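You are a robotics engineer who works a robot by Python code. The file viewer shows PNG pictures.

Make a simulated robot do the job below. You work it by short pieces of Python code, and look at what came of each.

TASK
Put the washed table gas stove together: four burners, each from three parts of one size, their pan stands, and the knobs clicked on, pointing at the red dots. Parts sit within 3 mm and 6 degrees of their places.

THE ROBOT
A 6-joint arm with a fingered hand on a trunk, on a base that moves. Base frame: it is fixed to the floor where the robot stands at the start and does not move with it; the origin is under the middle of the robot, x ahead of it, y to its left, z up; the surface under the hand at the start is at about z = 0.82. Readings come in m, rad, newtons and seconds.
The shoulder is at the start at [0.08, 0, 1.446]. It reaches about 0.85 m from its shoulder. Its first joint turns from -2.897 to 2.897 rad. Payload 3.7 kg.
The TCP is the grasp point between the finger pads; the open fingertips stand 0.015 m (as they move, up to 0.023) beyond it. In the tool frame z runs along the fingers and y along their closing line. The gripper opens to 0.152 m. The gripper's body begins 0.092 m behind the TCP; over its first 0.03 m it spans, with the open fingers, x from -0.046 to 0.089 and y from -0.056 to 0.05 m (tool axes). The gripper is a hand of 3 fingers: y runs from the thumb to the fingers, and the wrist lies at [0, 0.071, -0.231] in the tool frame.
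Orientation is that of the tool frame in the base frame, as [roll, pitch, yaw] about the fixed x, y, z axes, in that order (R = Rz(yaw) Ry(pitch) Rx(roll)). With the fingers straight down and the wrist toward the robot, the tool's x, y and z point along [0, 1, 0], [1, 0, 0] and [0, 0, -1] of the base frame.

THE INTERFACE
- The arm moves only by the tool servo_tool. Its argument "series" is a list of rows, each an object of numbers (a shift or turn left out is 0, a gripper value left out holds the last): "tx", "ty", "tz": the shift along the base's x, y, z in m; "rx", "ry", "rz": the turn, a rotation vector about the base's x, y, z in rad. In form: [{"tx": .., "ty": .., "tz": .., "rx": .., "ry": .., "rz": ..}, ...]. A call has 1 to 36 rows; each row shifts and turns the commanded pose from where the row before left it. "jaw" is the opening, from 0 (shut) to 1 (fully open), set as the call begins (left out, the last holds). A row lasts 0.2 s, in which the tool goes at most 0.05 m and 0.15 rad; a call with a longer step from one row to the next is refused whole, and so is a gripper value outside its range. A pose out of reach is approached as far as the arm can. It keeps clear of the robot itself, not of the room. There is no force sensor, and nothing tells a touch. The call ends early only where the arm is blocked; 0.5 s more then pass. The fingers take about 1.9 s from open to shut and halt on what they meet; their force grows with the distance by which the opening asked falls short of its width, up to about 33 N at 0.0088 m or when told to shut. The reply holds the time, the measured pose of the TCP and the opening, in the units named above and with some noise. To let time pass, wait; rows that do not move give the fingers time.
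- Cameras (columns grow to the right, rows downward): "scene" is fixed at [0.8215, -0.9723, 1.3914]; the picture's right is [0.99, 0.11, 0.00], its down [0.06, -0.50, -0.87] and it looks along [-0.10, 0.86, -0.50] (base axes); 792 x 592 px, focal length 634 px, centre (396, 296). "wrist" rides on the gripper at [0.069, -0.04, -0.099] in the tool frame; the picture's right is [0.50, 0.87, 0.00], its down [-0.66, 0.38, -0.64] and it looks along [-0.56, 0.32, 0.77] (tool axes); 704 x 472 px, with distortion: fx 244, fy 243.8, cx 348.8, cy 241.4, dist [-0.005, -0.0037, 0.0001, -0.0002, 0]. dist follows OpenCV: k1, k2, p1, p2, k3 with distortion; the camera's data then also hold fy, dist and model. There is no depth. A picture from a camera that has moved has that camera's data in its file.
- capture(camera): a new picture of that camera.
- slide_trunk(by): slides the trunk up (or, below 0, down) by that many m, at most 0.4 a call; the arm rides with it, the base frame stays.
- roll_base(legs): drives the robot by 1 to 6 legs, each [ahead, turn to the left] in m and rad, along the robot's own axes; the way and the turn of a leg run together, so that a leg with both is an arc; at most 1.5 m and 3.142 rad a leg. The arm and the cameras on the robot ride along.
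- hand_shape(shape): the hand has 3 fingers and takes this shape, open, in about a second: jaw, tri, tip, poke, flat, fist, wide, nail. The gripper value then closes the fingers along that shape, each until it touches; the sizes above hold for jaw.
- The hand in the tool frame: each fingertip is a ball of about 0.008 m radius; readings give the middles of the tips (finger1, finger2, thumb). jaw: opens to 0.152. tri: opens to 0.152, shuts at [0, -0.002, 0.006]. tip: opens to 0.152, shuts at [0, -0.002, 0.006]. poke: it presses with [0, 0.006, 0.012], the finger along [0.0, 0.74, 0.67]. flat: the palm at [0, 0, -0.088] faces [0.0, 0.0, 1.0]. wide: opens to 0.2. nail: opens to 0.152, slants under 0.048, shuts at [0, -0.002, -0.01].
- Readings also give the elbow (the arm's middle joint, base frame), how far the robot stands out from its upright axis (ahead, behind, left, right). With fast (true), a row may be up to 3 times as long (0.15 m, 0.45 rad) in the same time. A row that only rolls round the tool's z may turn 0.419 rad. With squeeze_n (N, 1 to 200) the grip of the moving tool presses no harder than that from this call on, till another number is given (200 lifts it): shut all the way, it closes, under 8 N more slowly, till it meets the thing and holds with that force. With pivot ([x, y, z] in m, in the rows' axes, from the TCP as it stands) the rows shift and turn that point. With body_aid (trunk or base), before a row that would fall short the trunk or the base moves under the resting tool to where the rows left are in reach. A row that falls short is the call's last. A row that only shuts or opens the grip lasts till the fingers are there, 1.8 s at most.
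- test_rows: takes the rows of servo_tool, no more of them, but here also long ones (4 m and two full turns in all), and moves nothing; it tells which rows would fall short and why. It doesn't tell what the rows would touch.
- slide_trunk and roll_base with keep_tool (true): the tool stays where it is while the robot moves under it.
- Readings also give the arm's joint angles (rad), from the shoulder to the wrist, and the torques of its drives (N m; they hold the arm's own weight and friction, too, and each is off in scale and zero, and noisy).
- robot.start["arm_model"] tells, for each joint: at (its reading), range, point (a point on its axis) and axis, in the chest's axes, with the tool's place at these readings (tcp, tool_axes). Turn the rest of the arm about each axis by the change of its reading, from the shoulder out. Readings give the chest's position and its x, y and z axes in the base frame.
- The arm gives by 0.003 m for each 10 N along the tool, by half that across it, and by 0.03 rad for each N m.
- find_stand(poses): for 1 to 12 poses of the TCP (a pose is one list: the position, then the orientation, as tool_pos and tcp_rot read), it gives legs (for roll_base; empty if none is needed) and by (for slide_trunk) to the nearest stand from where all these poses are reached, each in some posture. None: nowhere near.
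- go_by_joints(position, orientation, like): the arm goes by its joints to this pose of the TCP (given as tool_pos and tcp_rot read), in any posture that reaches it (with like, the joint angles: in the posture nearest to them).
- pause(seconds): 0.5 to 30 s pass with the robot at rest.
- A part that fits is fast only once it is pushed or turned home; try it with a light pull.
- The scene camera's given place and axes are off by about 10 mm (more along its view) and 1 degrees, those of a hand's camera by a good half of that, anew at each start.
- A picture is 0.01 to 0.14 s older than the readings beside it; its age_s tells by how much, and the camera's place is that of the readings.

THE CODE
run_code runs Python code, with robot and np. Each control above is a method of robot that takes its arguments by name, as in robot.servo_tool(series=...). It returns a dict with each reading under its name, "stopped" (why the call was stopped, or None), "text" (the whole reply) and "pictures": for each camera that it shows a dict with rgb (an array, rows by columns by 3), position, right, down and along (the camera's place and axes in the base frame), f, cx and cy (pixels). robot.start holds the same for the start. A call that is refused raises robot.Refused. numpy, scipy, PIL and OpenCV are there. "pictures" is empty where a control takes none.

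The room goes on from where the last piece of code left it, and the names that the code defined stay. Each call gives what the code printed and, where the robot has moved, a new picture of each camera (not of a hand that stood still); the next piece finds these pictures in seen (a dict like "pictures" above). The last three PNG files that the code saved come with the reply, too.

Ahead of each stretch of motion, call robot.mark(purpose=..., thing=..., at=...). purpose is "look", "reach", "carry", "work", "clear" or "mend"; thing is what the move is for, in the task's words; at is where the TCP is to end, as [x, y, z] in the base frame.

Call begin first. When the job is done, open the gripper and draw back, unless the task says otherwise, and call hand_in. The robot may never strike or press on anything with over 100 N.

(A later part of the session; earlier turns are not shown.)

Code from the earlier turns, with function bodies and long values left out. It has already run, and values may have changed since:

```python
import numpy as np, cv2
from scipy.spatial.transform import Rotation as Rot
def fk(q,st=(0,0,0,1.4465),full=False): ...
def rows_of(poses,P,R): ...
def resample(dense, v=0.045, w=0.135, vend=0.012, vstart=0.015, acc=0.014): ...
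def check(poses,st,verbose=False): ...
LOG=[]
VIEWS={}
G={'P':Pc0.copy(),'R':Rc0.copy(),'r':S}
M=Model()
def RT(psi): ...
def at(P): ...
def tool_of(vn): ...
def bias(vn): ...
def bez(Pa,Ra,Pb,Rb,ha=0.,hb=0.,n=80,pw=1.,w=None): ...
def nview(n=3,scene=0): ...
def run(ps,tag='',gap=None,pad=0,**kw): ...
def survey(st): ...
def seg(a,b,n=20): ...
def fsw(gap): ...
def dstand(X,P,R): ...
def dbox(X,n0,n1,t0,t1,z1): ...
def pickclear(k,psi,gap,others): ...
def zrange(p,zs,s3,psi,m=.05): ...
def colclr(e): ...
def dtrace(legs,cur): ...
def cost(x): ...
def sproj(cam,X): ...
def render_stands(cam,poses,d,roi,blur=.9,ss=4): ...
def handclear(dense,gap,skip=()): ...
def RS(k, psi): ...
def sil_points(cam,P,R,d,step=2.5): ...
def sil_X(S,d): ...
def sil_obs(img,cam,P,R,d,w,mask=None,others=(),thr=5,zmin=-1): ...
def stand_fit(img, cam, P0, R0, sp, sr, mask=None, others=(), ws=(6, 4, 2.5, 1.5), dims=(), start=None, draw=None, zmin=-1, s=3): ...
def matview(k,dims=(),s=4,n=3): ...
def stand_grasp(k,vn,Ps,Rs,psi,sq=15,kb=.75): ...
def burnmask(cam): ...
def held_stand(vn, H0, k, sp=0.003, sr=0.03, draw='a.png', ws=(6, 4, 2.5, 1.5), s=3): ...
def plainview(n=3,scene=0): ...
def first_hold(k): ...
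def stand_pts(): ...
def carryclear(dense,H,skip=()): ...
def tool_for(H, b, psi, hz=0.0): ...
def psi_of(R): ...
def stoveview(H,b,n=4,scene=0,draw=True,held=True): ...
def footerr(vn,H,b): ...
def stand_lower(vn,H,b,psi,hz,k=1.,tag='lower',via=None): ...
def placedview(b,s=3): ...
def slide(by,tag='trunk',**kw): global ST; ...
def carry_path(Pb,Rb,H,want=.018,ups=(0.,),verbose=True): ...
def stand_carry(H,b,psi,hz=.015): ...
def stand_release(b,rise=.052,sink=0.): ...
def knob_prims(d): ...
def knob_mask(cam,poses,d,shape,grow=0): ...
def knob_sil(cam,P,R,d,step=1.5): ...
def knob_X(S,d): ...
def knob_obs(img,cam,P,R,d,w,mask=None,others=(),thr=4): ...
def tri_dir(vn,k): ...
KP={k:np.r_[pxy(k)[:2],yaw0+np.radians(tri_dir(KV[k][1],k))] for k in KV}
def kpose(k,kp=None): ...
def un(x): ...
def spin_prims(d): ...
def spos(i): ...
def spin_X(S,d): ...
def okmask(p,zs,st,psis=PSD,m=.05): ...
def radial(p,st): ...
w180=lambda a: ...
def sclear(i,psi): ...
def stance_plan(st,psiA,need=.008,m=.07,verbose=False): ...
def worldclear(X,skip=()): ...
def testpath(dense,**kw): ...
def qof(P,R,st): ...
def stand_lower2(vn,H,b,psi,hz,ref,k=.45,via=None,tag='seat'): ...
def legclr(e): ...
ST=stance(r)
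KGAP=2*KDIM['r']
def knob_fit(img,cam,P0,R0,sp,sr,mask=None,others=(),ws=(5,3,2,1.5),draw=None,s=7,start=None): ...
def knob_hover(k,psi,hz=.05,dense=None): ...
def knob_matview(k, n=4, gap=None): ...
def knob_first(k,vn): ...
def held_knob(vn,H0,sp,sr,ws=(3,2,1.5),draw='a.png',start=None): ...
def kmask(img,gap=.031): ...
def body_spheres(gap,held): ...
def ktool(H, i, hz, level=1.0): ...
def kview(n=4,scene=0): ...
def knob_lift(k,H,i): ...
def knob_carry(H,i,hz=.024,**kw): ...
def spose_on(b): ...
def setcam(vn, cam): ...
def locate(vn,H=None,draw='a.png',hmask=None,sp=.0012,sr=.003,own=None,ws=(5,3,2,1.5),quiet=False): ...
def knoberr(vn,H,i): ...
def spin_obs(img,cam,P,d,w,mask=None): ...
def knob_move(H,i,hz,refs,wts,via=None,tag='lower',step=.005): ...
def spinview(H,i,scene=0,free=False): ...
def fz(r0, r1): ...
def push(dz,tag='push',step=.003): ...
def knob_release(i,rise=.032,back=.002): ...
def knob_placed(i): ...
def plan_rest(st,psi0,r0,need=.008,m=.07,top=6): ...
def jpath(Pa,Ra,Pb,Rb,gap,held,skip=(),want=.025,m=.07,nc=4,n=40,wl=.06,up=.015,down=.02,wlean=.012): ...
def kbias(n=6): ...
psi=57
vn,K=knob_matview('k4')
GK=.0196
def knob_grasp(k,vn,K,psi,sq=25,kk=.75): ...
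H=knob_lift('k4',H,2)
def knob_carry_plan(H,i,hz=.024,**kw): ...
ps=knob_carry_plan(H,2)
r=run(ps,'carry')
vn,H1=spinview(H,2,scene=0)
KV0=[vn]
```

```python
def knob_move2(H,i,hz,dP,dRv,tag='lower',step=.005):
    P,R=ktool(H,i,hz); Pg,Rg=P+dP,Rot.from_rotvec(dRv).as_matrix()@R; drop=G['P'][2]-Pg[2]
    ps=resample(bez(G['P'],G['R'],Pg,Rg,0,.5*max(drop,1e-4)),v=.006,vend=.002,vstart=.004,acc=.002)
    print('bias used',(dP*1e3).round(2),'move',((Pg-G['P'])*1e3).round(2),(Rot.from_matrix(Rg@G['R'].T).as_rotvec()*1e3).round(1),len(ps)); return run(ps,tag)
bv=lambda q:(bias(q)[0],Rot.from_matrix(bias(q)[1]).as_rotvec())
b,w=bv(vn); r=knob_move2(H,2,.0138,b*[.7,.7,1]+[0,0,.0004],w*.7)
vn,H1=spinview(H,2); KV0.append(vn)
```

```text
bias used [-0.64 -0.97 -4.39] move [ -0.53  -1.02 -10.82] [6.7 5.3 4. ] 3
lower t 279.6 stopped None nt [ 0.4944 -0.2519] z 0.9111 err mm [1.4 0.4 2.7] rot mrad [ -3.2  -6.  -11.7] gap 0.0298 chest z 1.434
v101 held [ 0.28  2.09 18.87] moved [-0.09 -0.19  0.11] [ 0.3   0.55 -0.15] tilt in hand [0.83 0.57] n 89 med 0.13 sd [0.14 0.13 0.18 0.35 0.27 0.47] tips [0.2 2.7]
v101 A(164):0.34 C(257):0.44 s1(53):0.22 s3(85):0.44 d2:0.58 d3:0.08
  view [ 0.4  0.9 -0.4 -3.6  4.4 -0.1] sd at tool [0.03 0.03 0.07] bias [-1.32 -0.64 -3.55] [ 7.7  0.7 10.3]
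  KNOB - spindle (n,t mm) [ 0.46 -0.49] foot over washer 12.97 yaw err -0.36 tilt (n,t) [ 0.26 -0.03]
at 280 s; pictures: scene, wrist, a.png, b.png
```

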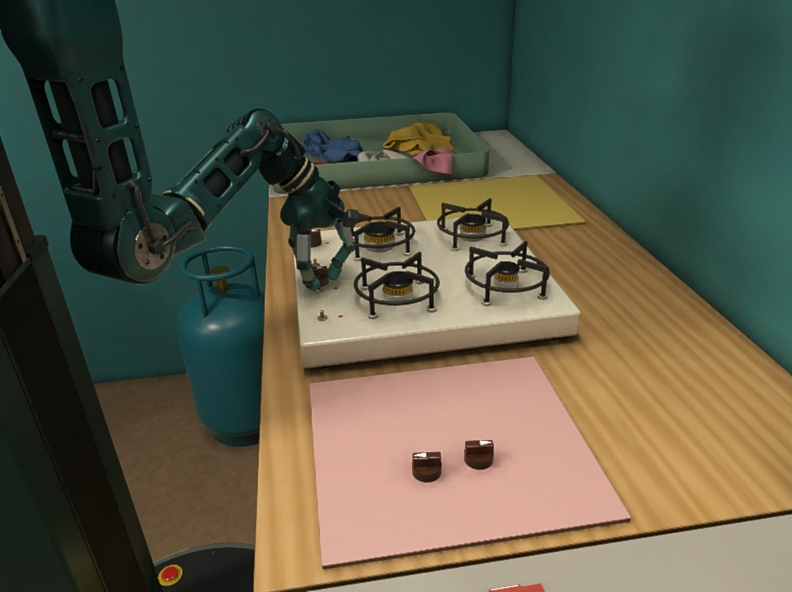

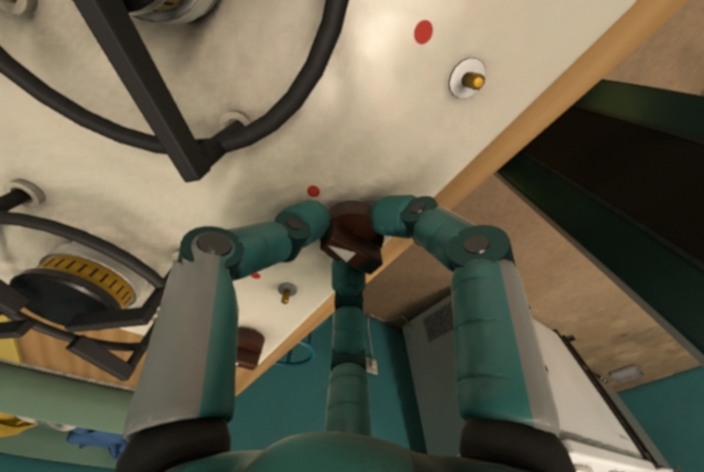

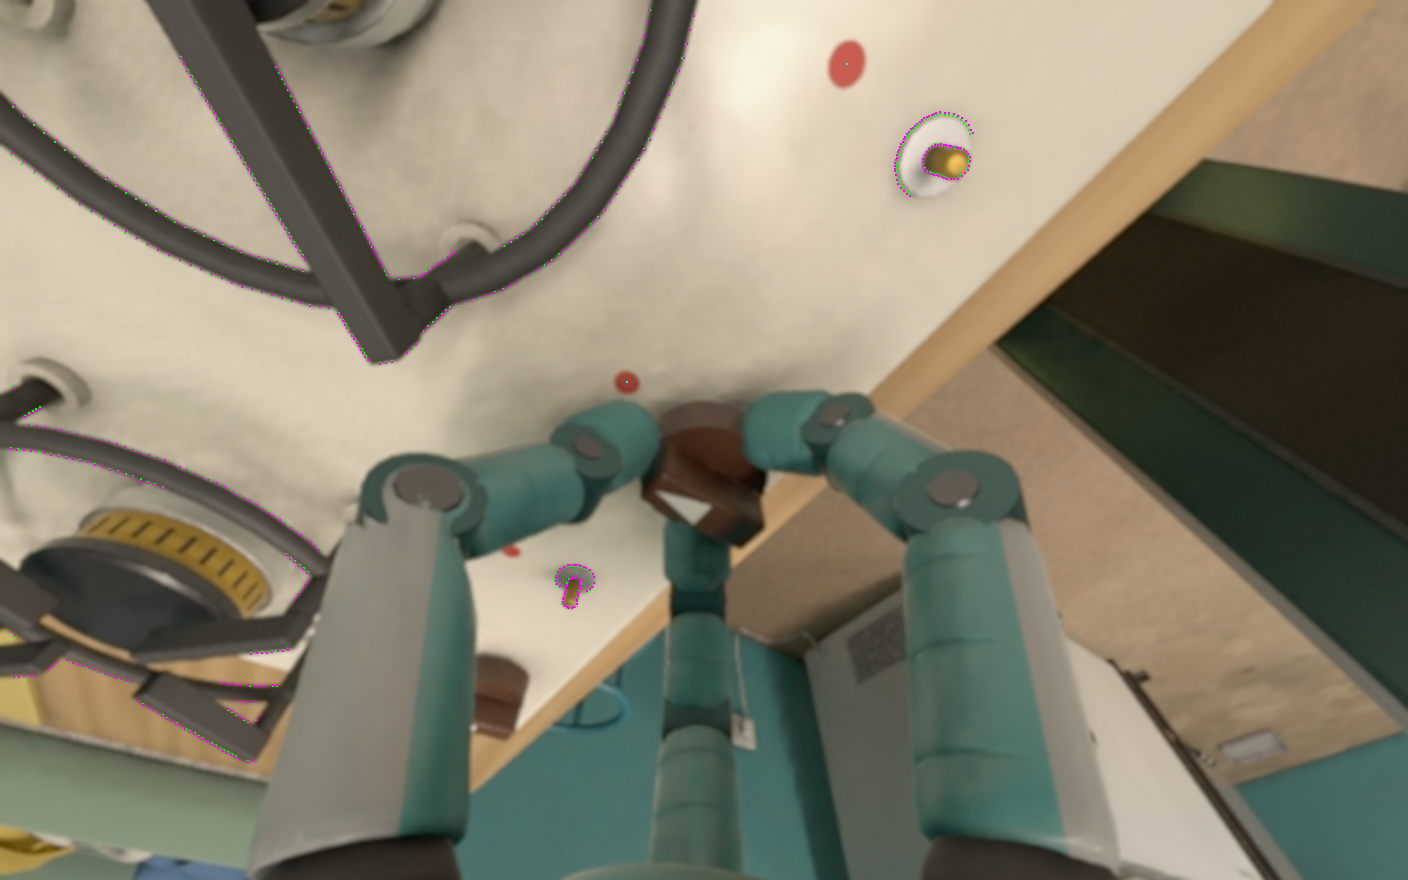

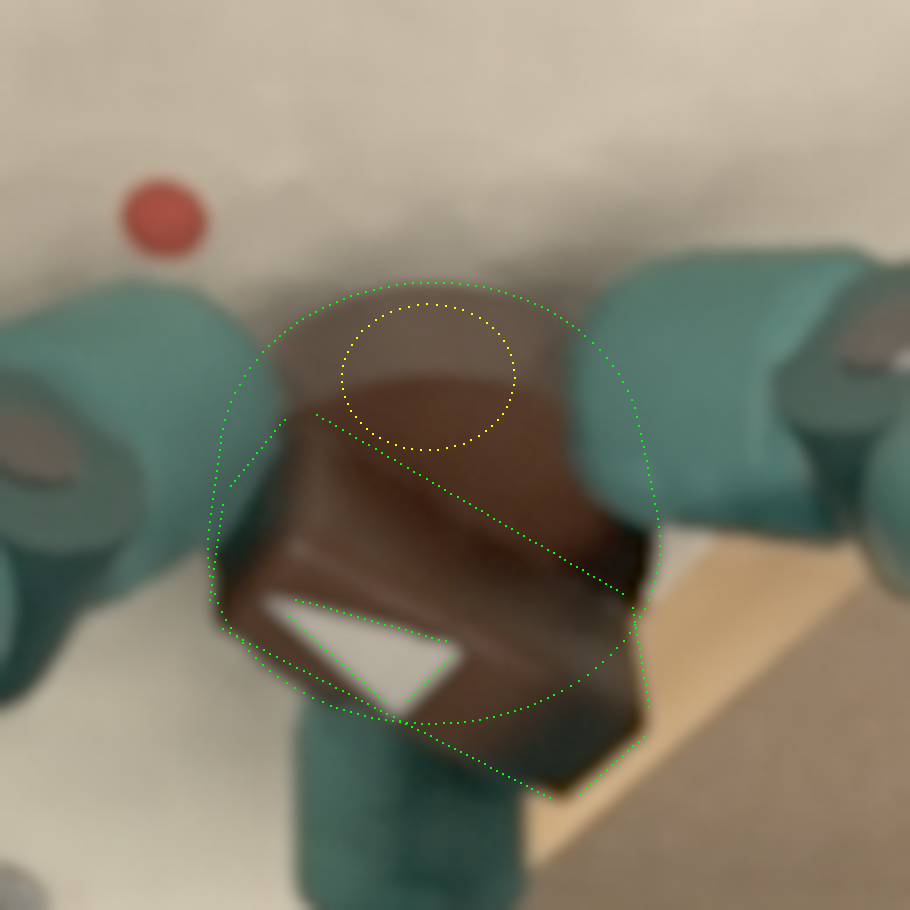

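```python
H=(H[0]+(H1[0]-H[0])*[1,1,0],H[1]); knoberr(vn,H,2)
R0_=G['r']; robot.mark(purpose='work',thing='knob',at=at(ktool(H,2,0)[0]))
r=knob_move(H,2,.0065,KV0,[.25,.75],via=.0132,tag='onto',step=.003)
print('force',*[a.round(1) for a in fz(R0_,G['r'])])
vn,H1=spinview(H,2,free=True); e,_,_=knoberr(vn,H,2); G['loaded'].add(vn)
```

```text
KNOB - spindle (n,t mm) [ 0.64 -0.39] foot over washer 12.97 yaw err -0.36 tilt (n,t) [ 0.26 -0.03]
bias used [-1.22 -0.82 -3.86] move [-0.72 -0.01 -6.77] [ 1.5 -2.9  5.2] 4
onto t 280.9 stopped None nt [ 0.4924 -0.2512] z 0.9059 err mm [-0.   0.5  4.2] rot mrad [-4.1 -1.8 -7.9] gap 0.0299 chest z 1.434
force [2.5 0.4 2.4] [-0.8 -1.2 -1.1  0.4 -0.6 -0.1]
v102 held [ 0.28  1.85 18.83] moved [ 0.   -0.24  0.07] [0.96 0.76 0.25] tilt in hand [0.61 1.23] n 95 med 0.13 sd [0.19 0.19 0.27 0.6  0.36 0.64] tips [0.4 2.8]
v102 A(157):0.36 C(252):0.48 s1(53):0.27 s3(94):0.47 d3:0.02
  view [ 0.3  0.4 -0.2 -4.3  4.3  1.5] sd at tool [0.03 0.03 0.07] bias [-0.83 -0.45 -4.28] [ 7.3 -1.3  6.7]
  KNOB - spindle (n,t mm) [-0.3  -0.18] foot over washer 6.85 yaw err -0.08 tilt (n,t) [-0.85  0.53]
  KNOB - spindle (n,t mm) [-0.54 -0.21] foot over washer 6.92 yaw err 0.14 tilt (n,t) [ 0.19 -0.11]
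at 281 s; pictures: scene, wrist, a.png, b.png
```

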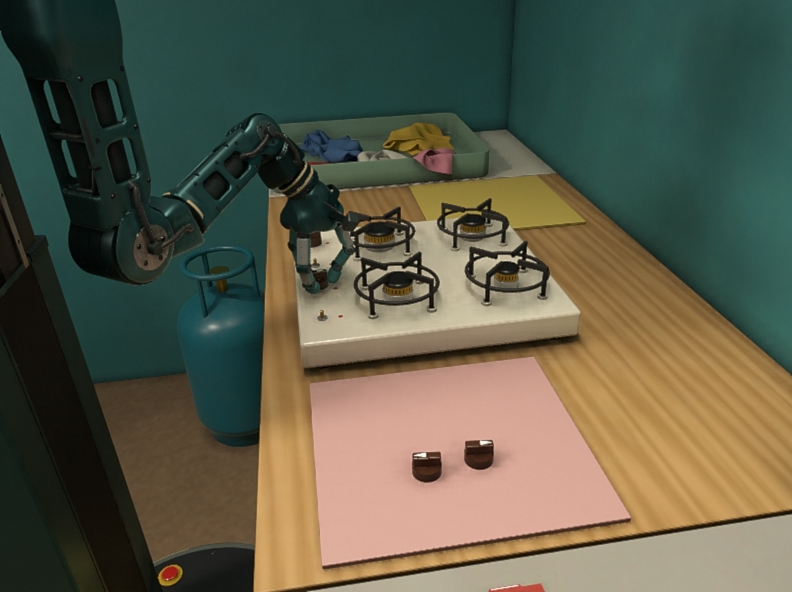

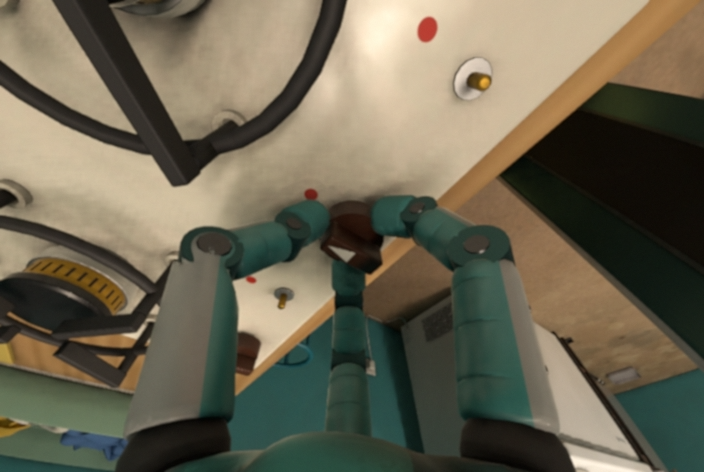

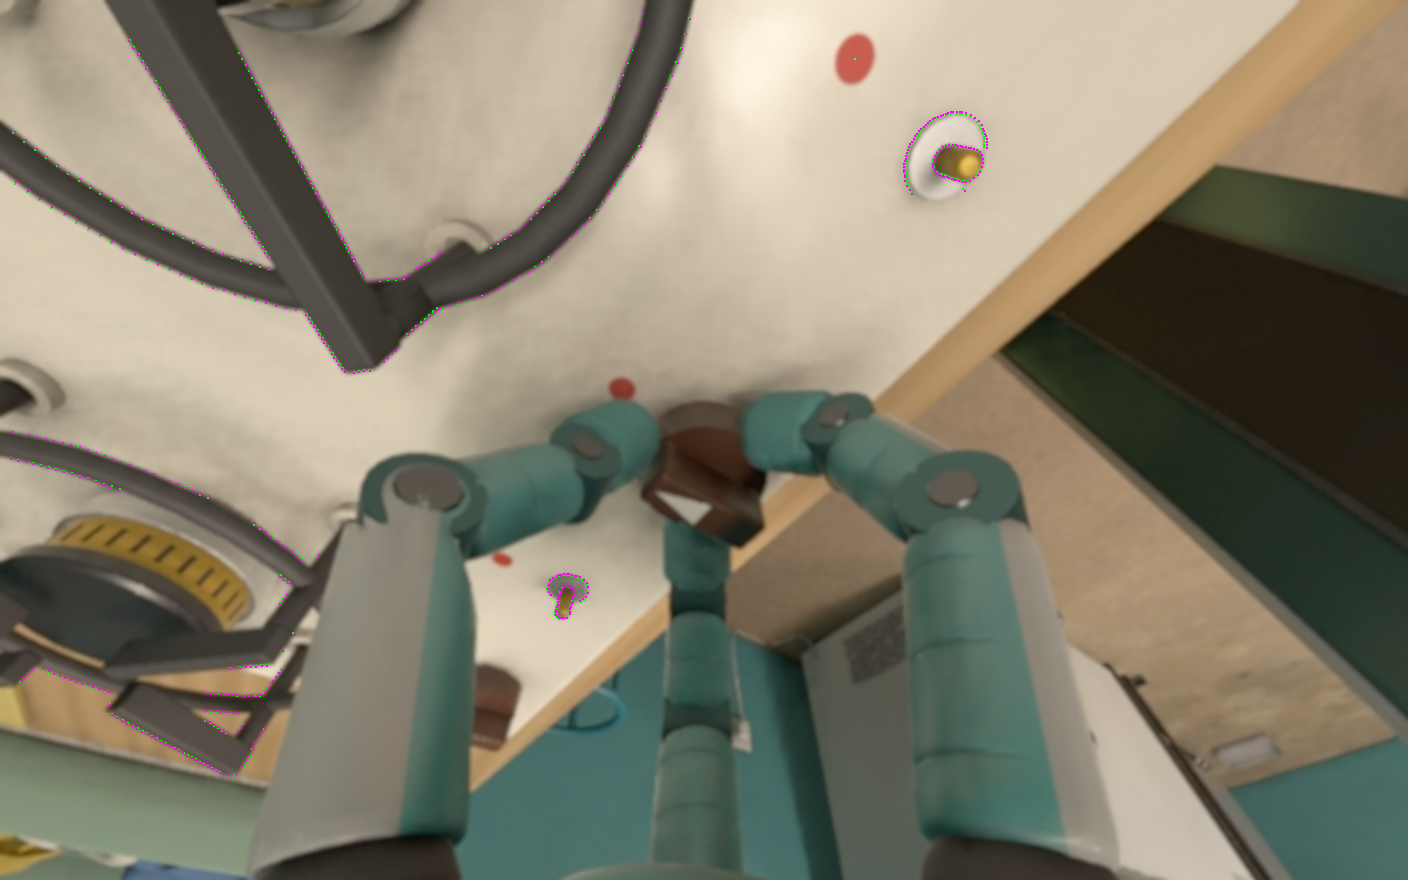

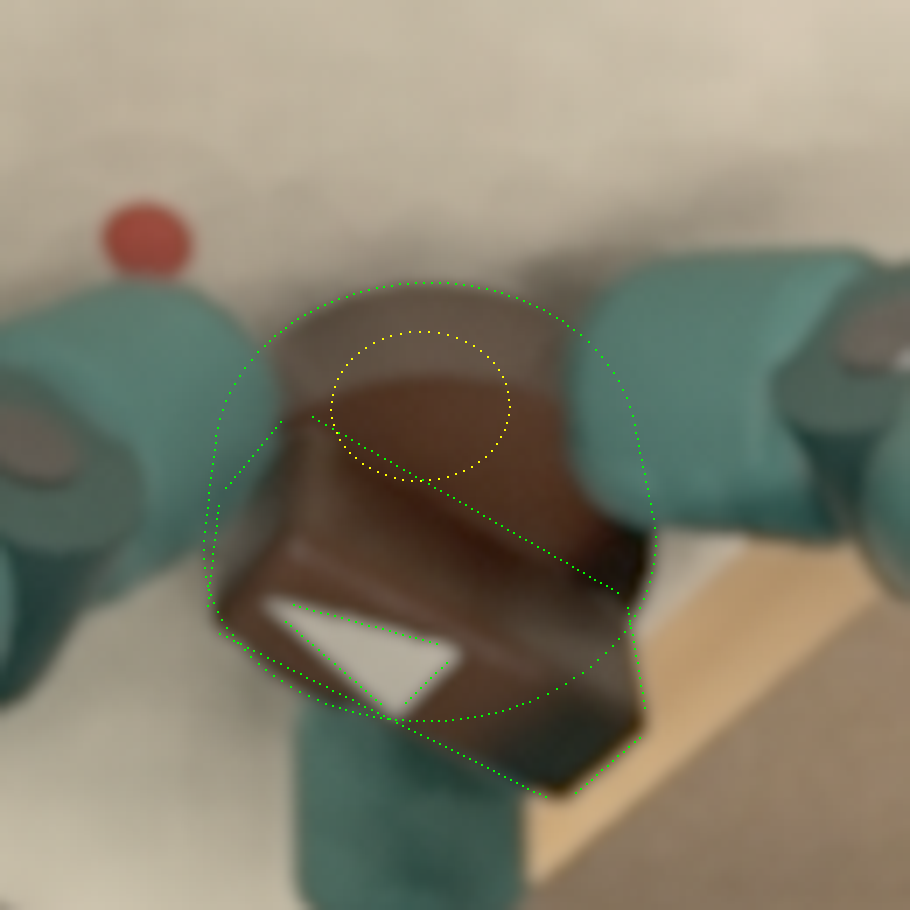

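```python
R0_=G['r']; ZB=bias(vn)[0][2]
r=push(-(e[2]+.001+.004),step=.003)
vn,H1=spinview(H,2,free=True); G['loaded'].add(vn); print('give',(ZB-bias(vn)[0][2])*1e3)
```

```text
push t 282.2 stopped None nt [ 0.4921 -0.2518] z 0.8975 err mm [-0.1 -0.2  7.7] rot mrad [ 6.4 -8.2 -5.8] gap 0.0303 chest z 1.4337
   force [ 0.6 -0.7  8.8] [-0.2 -2.6 -2.4  0.7  0.1  0.2] [[0.0204, 0.011, 0.0052], [-0.0194, 0.0114, 0.0052], [0.0003, -0.0188, 0.0057]]
v103 held [ 0.24  2.26 18.02] moved [-0.04  0.17 -0.73] [-0.38  0.14  0.08] tilt in hand [ 1.24 -0.11] n 97 med 0.11 sd [0.15 0.16 0.24 0.59 0.35 0.66] tips [0.4 2.8]
v103 A(154):0.27 C(228):0.48 s1(56):0.27 s3(106):0.37 d3:0.07
  view [ 1.7  1.2  0.2 -2.2  6.4  0.3] sd at tool [0.03 0.03 0.06] bias [-1.17 -1.1  -8.09] [1.1 2.3 5.8]
  KNOB - spindle (n,t mm) [-0.09  0.43] foot over washer -0.47 yaw err 0.11 tilt (n,t) [ 0.25 -0.21]
give 3.81357058394427
at 282 s; pictures: scene, wrist, a.png, b.png
```

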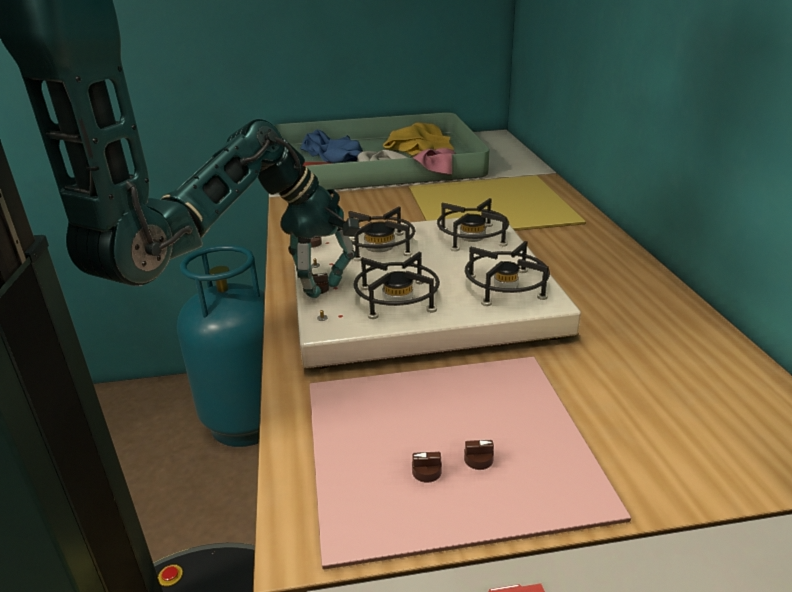

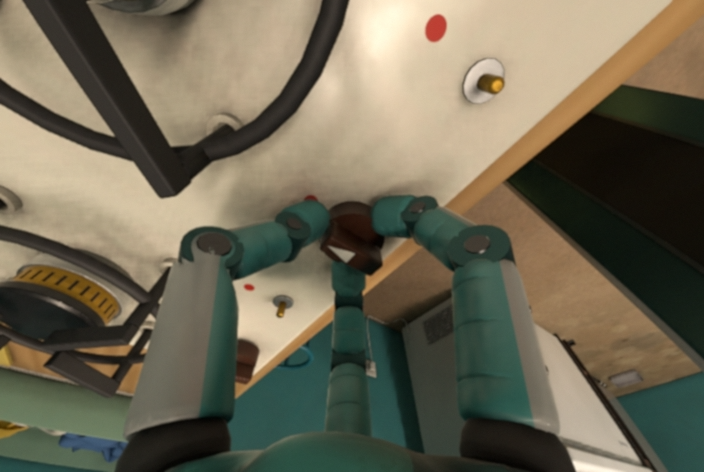

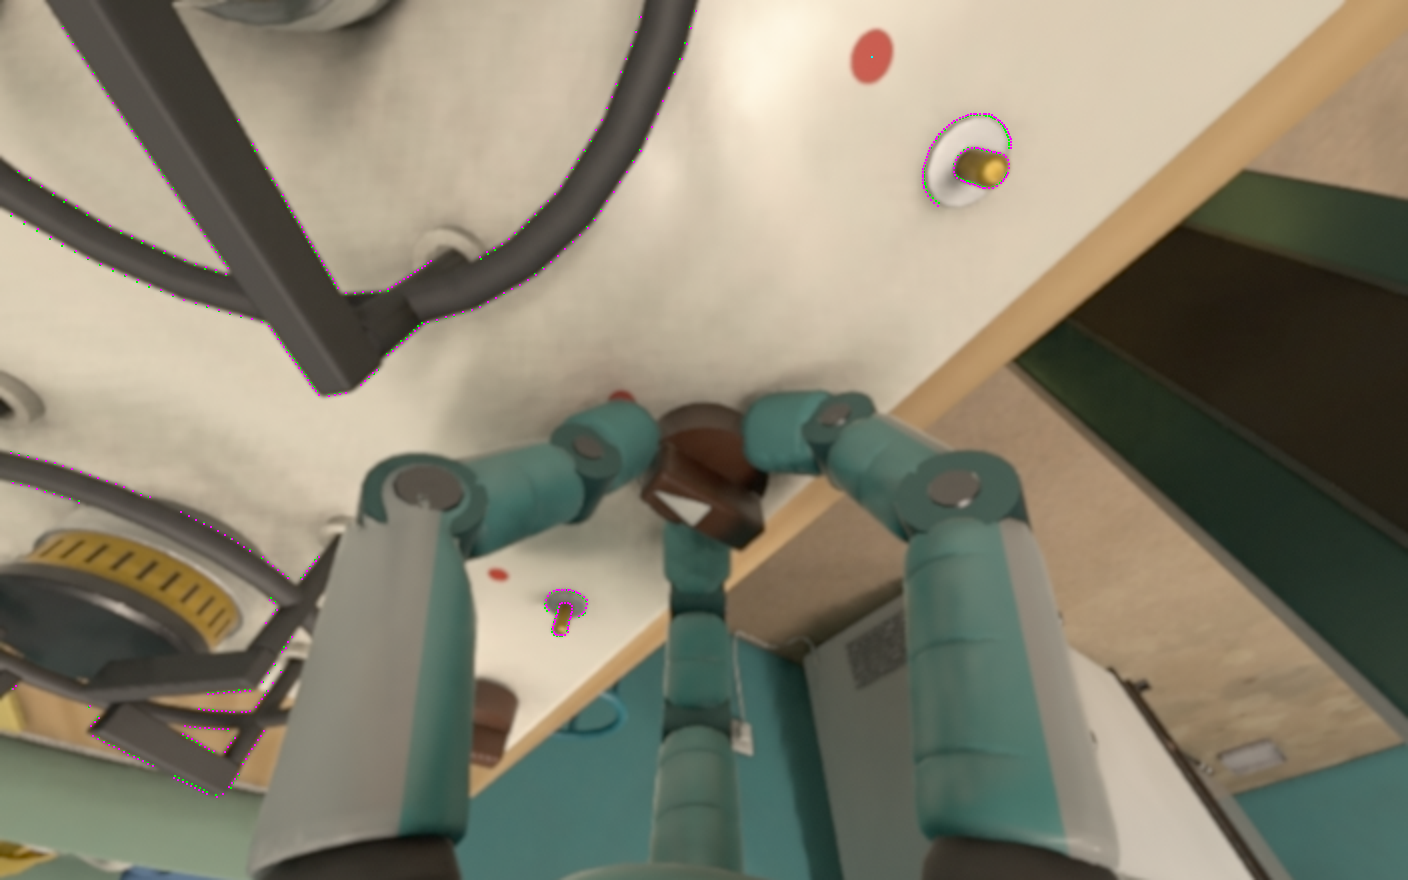

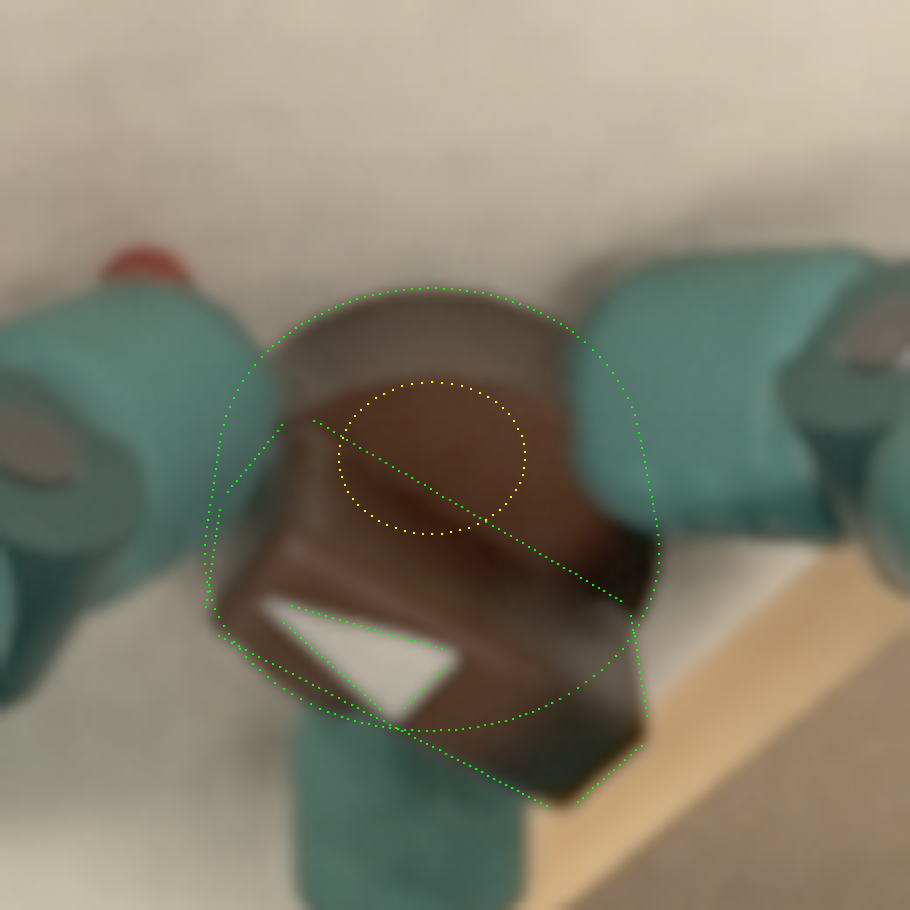

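```python
give=ZB-bias(vn)[0][2]
r=push(give+.004,tag='pull',step=.004)
vn,H1=spinview(H,2,free=True); G['loaded'].add(vn); print('held back by',(bias(vn)[0][2]-ZB)*1e3)
```

```text
pull t 283.1 stopped None nt [ 0.4929 -0.2511] z 0.8977 err mm [0.5 0.7 0.1] rot mrad [-0.6 -2.4 -6.9] gap 0.03 chest z 1.4339
   force [-1.7  1.9 -2.7] [ 0.7  0.   0.7 -0.7  0.1 -0.2] [[0.0204, 0.011, 0.0052], [-0.0194, 0.0114, 0.0052], [0.0003, -0.0188, 0.0057]]
v104 held [-0.03  2.18 18.98] moved [-0.31  0.09  0.23] [-0.09  0.15  0.07] tilt in hand [1.22 0.18] n 98 med 0.15 sd [0.15 0.15 0.23 0.58 0.32 0.64] tips [0.4 2.8]
v104 A(156):0.29 C(241):0.54 s1(56):0.23 s3(107):0.40 d3:0.06
  view [ 0.2  1.2 -1.2 -3.3  5.1  0.5] sd at tool [0.03 0.03 0.06] bias [-1.3  -0.86 -1.26] [ 4.8 -2.7  5.8]
  KNOB - spindle (n,t mm) [-0.11  0.39] foot over washer -0.44 yaw err 0.12 tilt (n,t) [ 0.3  -0.11]
held back by 3.02056653383298
at 283 s; pictures: scene, wrist, a.png, b.png
```

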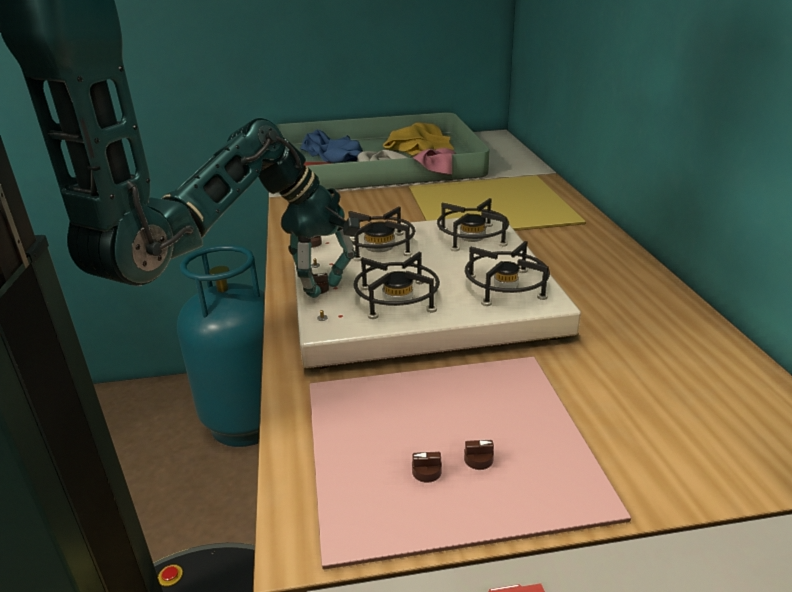

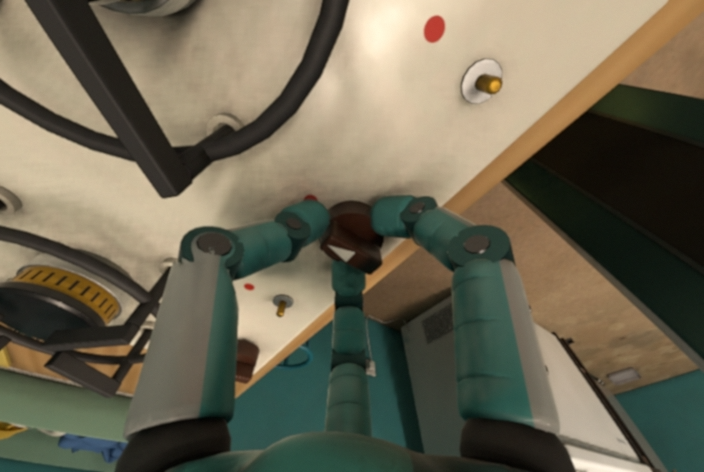

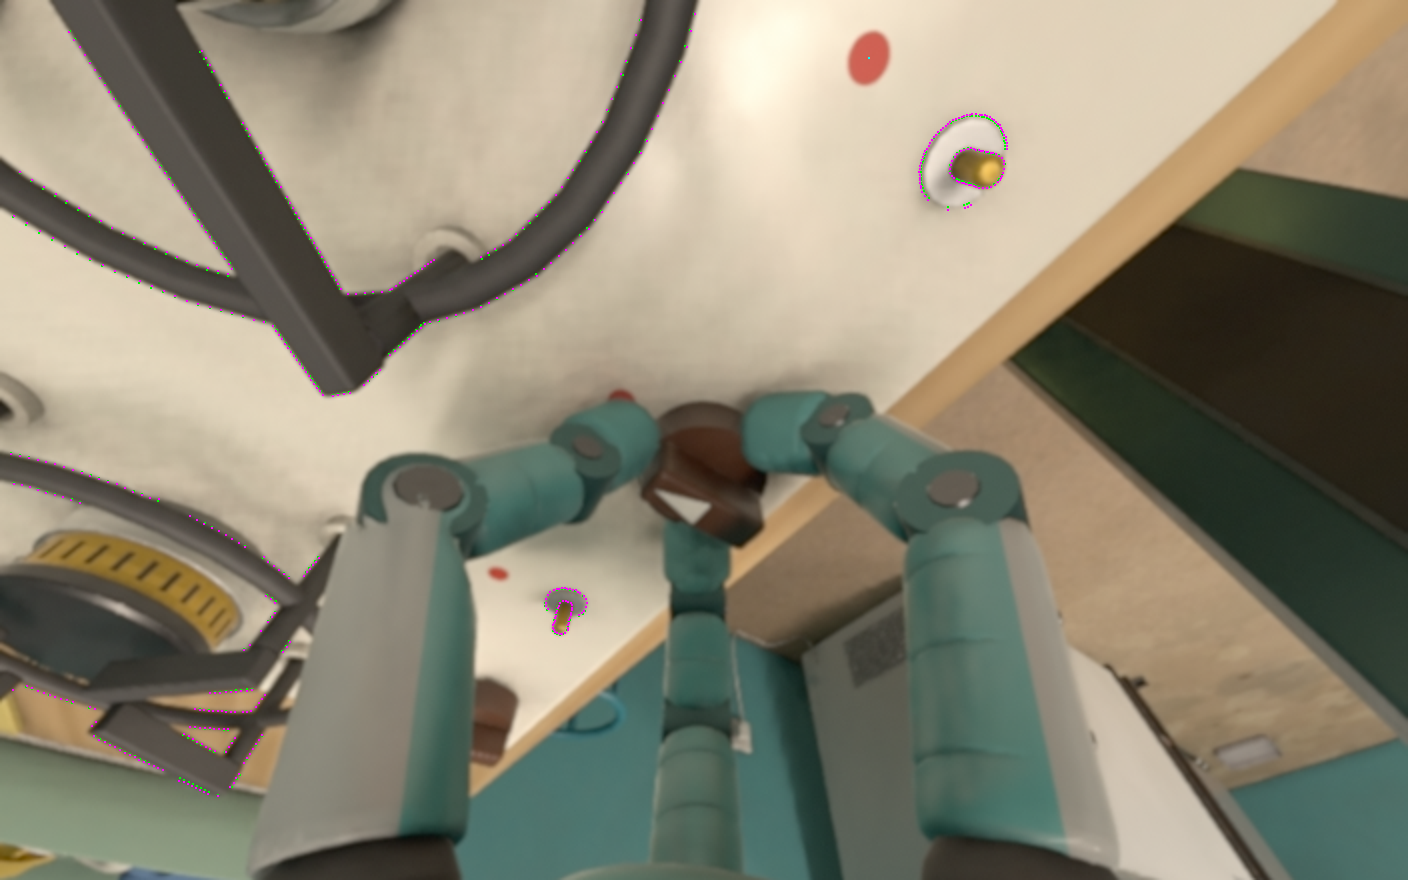

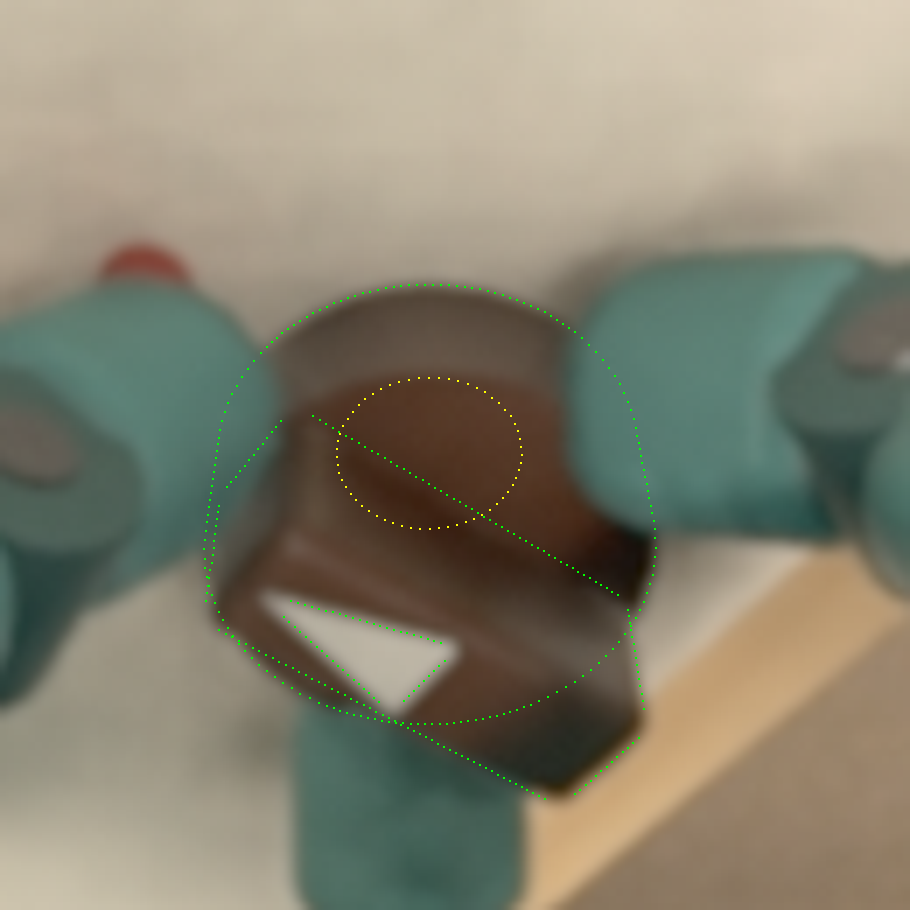

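```python
def gtorque(r0,r1): return fz(r0,r1)
L_=[(t,r_,P_) for t,r_,P_,_ in LOG if r_['t']>248]
for (t0_,a,Pa),(t1_,b,Pb) in zip(L_[:-1],L_[1:]):
    if t1_ in('hover','carry'): print(); continue
    F_,dt=fz(a,b); q=np.array(b['joint angles'])[[0,1,3,4,5,6]]; Jz=np.array([(fk(q+1e-4*e_,ST)[0]-fk(q-1e-4*e_,ST)[0])[2]/2e-4 for e_ in np.eye(6)])
    print('%-7s->%-8s'%(t0_,t1_),'dz cmd %6.1f'%((Pb-Pa)[2]*1e3),'z err %5.1f'%((b['tool_pos'][2]-Pb[2])*1e3),'dF',F_.round(1),'torques',np.array(b['joint torques'])[[0,1,3,4,5,6]],'Jz',Jz.round(2)[1:5])
```

```text
hover  ->down     dz cmd  -32.8 z err   1.6 dF [ 0.4 -0.2 -0. ] torques [ 0.54  7.4   5.01 -0.63 -0.38 -0.12] Jz [ 0.34  0.24 -0.07 -0.01]
down   ->shut     dz cmd    0.0 z err   3.3 dF [-0.9 -0.5  0.1] torques [ 0.39  8.08  5.02 -0.58 -0.3  -0.07] Jz [ 0.34  0.24 -0.07 -0.01]
shut   ->lift     dz cmd   20.0 z err   4.4 dF [-0.6  0.   0.4] torques [ 0.44  8.4   4.92 -0.55 -0.25 -0.09] Jz [ 0.34  0.24 -0.07 -0.01]

carry  ->lower    dz cmd   -8.3 z err   2.0 dF [ 0.6 -0.  -1.1] torques [ 0.62 10.96  5.83  0.48 -0.12 -0.06] Jz [0.44 0.26 0.06 0.  ]
lower  ->lower    dz cmd   -2.3 z err   1.7 dF [ 0.4 -0.4 -0.1] torques [ 0.35 11.19  5.88  0.52 -0.08 -0.08] Jz [0.44 0.26 0.06 0.  ]
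lower  ->onto     dz cmd   -6.0 z err   2.6 dF [-0.1  0.1  0.3] torques [ 0.41 11.03  5.78  0.5  -0.1  -0.09] Jz [0.44 0.26 0.06 0.  ]
onto   ->push     dz cmd   -7.7 z err   3.9 dF [-0.8 -0.1  2. ] torques [ 0.8  10.29  5.42  0.34  0.02 -0.11] Jz [0.44 0.26 0.06 0.  ]
push   ->push     dz cmd   -4.5 z err   7.6 dF [ 1.5 -2.9  7.5] torques [-0.36  8.65  3.42 -0.04  0.28 -0.2 ] Jz [0.44 0.26 0.06 0.  ]
push   ->pull     dz cmd    6.8 z err  -0.3 dF [  0.8   5.6 -12.7] torques [-0.07 11.11  5.54  0.79 -0.86  0.23] Jz [0.43 0.26 0.06 0.  ]
pull   ->release  dz cmd   30.0 z err   4.4 dF [-1.6 -4.4  4.9] torques [ 0.23 11.56  4.85  0.44  0.03 -0.02] Jz [0.44 0.26 0.06 0.01]

hover  ->down     dz cmd  -30.3 z err   3.6 dF [-0.5  1.4  1.4] torques [ 0.99 12.85  4.75 -0.48 -0.15 -0.11] Jz [ 0.45  0.23 -0.07 -0.02]
down   ->shut     dz cmd    0.0 z err   3.4 dF [ 0.8 -1.3 -1.4] torques [ 0.33 12.97  4.66 -0.6  -0.31 -0.16] Jz [ 0.45  0.23 -0.07 -0.02]
shut   ->lift     dz cmd   20.0 z err   4.7 dF [0.4 0.6 1.1] torques [ 0.63 11.78  5.16 -0.64 -0.37 -0.15] Jz [ 0.45  0.24 -0.07 -0.01]

carry  ->lower    dz cmd  -10.8 z err   2.7 dF [-0.7  0.1  0.5] torques [ 0.67  3.71  5.85 -0.54  0.31 -0.07] Jz [ 0.29  0.3  -0.05  0.05]
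lower  ->onto     dz cmd   -6.8 z err   4.2 dF [2.5 0.4 2.4] torques [-0.1   2.49  4.75 -0.13 -0.28 -0.16] Jz [ 0.29  0.3  -0.05  0.05]
onto   ->push     dz cmd  -11.9 z err   7.7 dF [ 0.6 -0.7  8.8] torques [-0.31 -0.13  2.32  0.58 -0.18  0.05] Jz [ 0.3   0.31 -0.05  0.05]
push   ->pull     dz cmd    7.8 z err   0.1 dF [ -2.3   2.5 -11.6] torques [ 0.63  2.52  5.45 -0.8  -0.19 -0.36] Jz [ 0.29  0.31 -0.05  0.05]
at 283 s; pictures: none, as the robot has not moved
```

```python
for q in [k for k in VIEWS if k in M.cams and int(k[1:])>=89 and k not in('v97','v98','v99')]:
    p=VIEWS[q]; rd=p['read']; qc=qof(p['Pc'],p['Rc'],ST); qv=qof(*tool_of(q),ST); qr=np.array(rd['joint angles'])[[0,1,3,4,5,6]]
    tag=[t for t,r_,_,_ in LOG if r_['t']==rd['t']]; f=lambda a:' '.join('%6.1f'%v for v in a*1e3)
    print(q,'%-7s'%tag[-1],'vis-cmd',f(qv-qc),'| read-cmd',f(qr-qc),'| tau',np.array(rd['joint torques'])[[0,1,3,4,5,6]],'gap',rd['finger_gap'])
print(G['last']['text'])
```

```text
v89 carry   vis-cmd    1.9   -3.5   15.5    7.4   -8.0   11.2 | read-cmd   -4.0   -6.1   12.2    7.8    2.3   11.3 | tau [ 1.06 10.67  5.28  0.6  -0.14 -0.07] gap 0.0295
v90 lower   vis-cmd    4.8   -2.0   14.2    5.3   -9.4    7.3 | read-cmd    0.2   -3.6    9.9    5.8    2.0    7.1 | tau [ 0.62 10.96  5.83  0.48 -0.12 -0.06] gap 0.0295
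v91 lower   vis-cmd    2.5   -3.8   17.3    3.4   -9.1    7.8 | read-cmd   -3.5   -4.0   12.4    3.2    1.8    7.2 | tau [ 0.35 11.19  5.88  0.52 -0.08 -0.08] gap 0.0299
v92 onto    vis-cmd    0.7   -2.8   18.7    1.8   -9.7    9.5 | read-cmd   -4.6   -2.9   14.7    3.3    1.1    9.5 | tau [ 0.41 11.03  5.78  0.5  -0.1  -0.09] gap 0.0294
v93 push    vis-cmd    0.9   -3.3   21.2    2.3  -11.2    9.6 | read-cmd   -4.6   -1.6   11.2    4.0    0.8    8.1 | tau [ 0.8  10.29  5.42  0.34  0.02 -0.11] gap 0.0297
v94 push    vis-cmd    1.6   -5.9   36.2    4.8  -20.8   17.8 | read-cmd   -4.6   -4.4   24.6    5.4   -6.0   14.1 | tau [-0.36  8.65  3.42 -0.04  0.28 -0.2 ] gap 0.031
v95 pull    vis-cmd    1.1   -4.0    9.7    1.2   -2.5    4.3 | read-cmd   -4.6   -8.3   12.9    3.3    5.8    6.5 | tau [-0.07 11.11  5.54  0.79 -0.86  0.23] gap 0.0304
v96 release vis-cmd   -1.0   -4.2   23.6    3.1  -10.7   12.6 | read-cmd   -7.6   -3.5   17.9    4.1    1.5   13.2 | tau [ 0.23 11.56  4.85  0.44  0.03 -0.02] gap 0.0492
v100 carry   vis-cmd   -8.6   13.3    4.4  -14.4  -25.9   -3.6 | read-cmd  -22.3    7.3    2.7  -22.8  -19.0   14.4 | tau [ 0.39  3.76  5.99 -0.51  0.39 -0.07] gap 0.0301
v101 lower   vis-cmd   -0.7   11.5    3.1   -6.3  -23.4   -2.2 | read-cmd  -16.0    4.9    0.7  -16.9  -16.2   17.7 | tau [ 0.67  3.71  5.85 -0.54  0.31 -0.07] gap 0.0298
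v102 onto    vis-cmd    0.3   10.3    7.5   -1.7  -24.8   -7.2 | read-cmd  -16.2    3.7    5.1  -15.0  -18.0   14.1 | tau [-0.1   2.49  4.75 -0.13 -0.28 -0.16] gap 0.0299
v103 push    vis-cmd   -0.4    8.3   22.5   -1.7  -29.8  -10.7 | read-cmd  -16.2    6.5   13.1  -13.2  -23.1   10.4 | tau [-0.31 -0.13  2.32  0.58 -0.18  0.05] gap 0.0303
v104 pull    vis-cmd    3.6    8.9   -2.6    1.0  -11.4   -3.6 | read-cmd  -12.2    1.5   -3.9  -11.4   -5.8   16.3 | tau [ 0.63  2.52  5.45 -0.8  -0.19 -0.36] gap 0.03
t: 283.1
tool_pos: [0.5451, -0.0943, 0.8977]
tcp_rot: [3.14, -0.017, -1.153]
finger_gap: 0.03
shape: jaw
fingertips: [[0.0204, 0.011, 0.0052], [-0.0194, 0.0114, 0.0052], [0.0003, -0.0188, 0.0057]]
joint angles: [-1.005, -0.138, 0.0, 1.984, -0.515, -1.37, -2.339]
joint torques: [0.63, 2.52, -0.11, 5.45, -0.8, -0.19, -0.36]
elbow: [0.394, -0.3715, 1.0897]
joints allow a turn about the tool's z of: [1.047, -0.524]
trunk travel left (down, up): [-0.795, 0.045]
robot x, y, heading: [0.3219, -0.3745, 0.239]
stands out: [0.358, 0.268, 0.304, 0.304]
chest position: [0.323, -0.3754, 1.4339]
chest axes: [[0.9706, 0.2408, -0.0002], [-0.2408, 0.9706, -0.0005], [0.0001, 0.0006, 1.0]]
at 283 s; pictures: none, as the robot has not moved
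```

```python
r=push(.003,tag='pull',step=.003)
vn,H1=spinview(H,2,free=True); G['loaded'].add(vn); print('held back by',(bias(vn)[0][2]-ZB)*1e3,np.array(G['r']['joint torques'])[[0,1,3,4,5,6]])
```

```text
pull t 283.8 stopped None nt [ 0.4922 -0.2525] z 0.9011 err mm [ 0.2 -0.8  0.5] rot mrad [-1.1 -6.1 -4.8] gap 0.0302 chest z 1.4341
   force [ 0.7  0.2 -2.2] [-0.4  0.5  0.5 -0.3 -0.2 -0.1] [[0.0204, 0.011, 0.0052], [-0.0194, 0.0114, 0.0052], [0.0003, -0.0188, 0.0057]]
v105 held [ 0.25  1.84 18.82] moved [-0.03 -0.25  0.07] [0.29 0.74 0.24] tilt in hand [0.63 0.56] n 99 med 0.12 sd [0.17 0.18 0.25 0.6  0.35 0.63] tips [0.4 2.8]
v105 A(152):0.35 C(250):0.51 s1(55):0.26 s3(96):0.43 d3:0.04
  view [ 0.4  0.1  0.6 -3.7  5.8  0.6] sd at tool [0.03 0.03 0.07] bias [-0.78 -0.27 -2.53] [ 3.6 -0.3  6.2]
  KNOB - spindle (n,t mm) [-0.36 -0.26] foot over washer 3.99 yaw err -0.06 tilt (n,t) [-0.3   0.41]
held back by 1.748280913819844 [-0.49  3.04  5.2  -0.4  -0.48 -0.24]
at 284 s; pictures: scene, wrist, a.png, b.png
```

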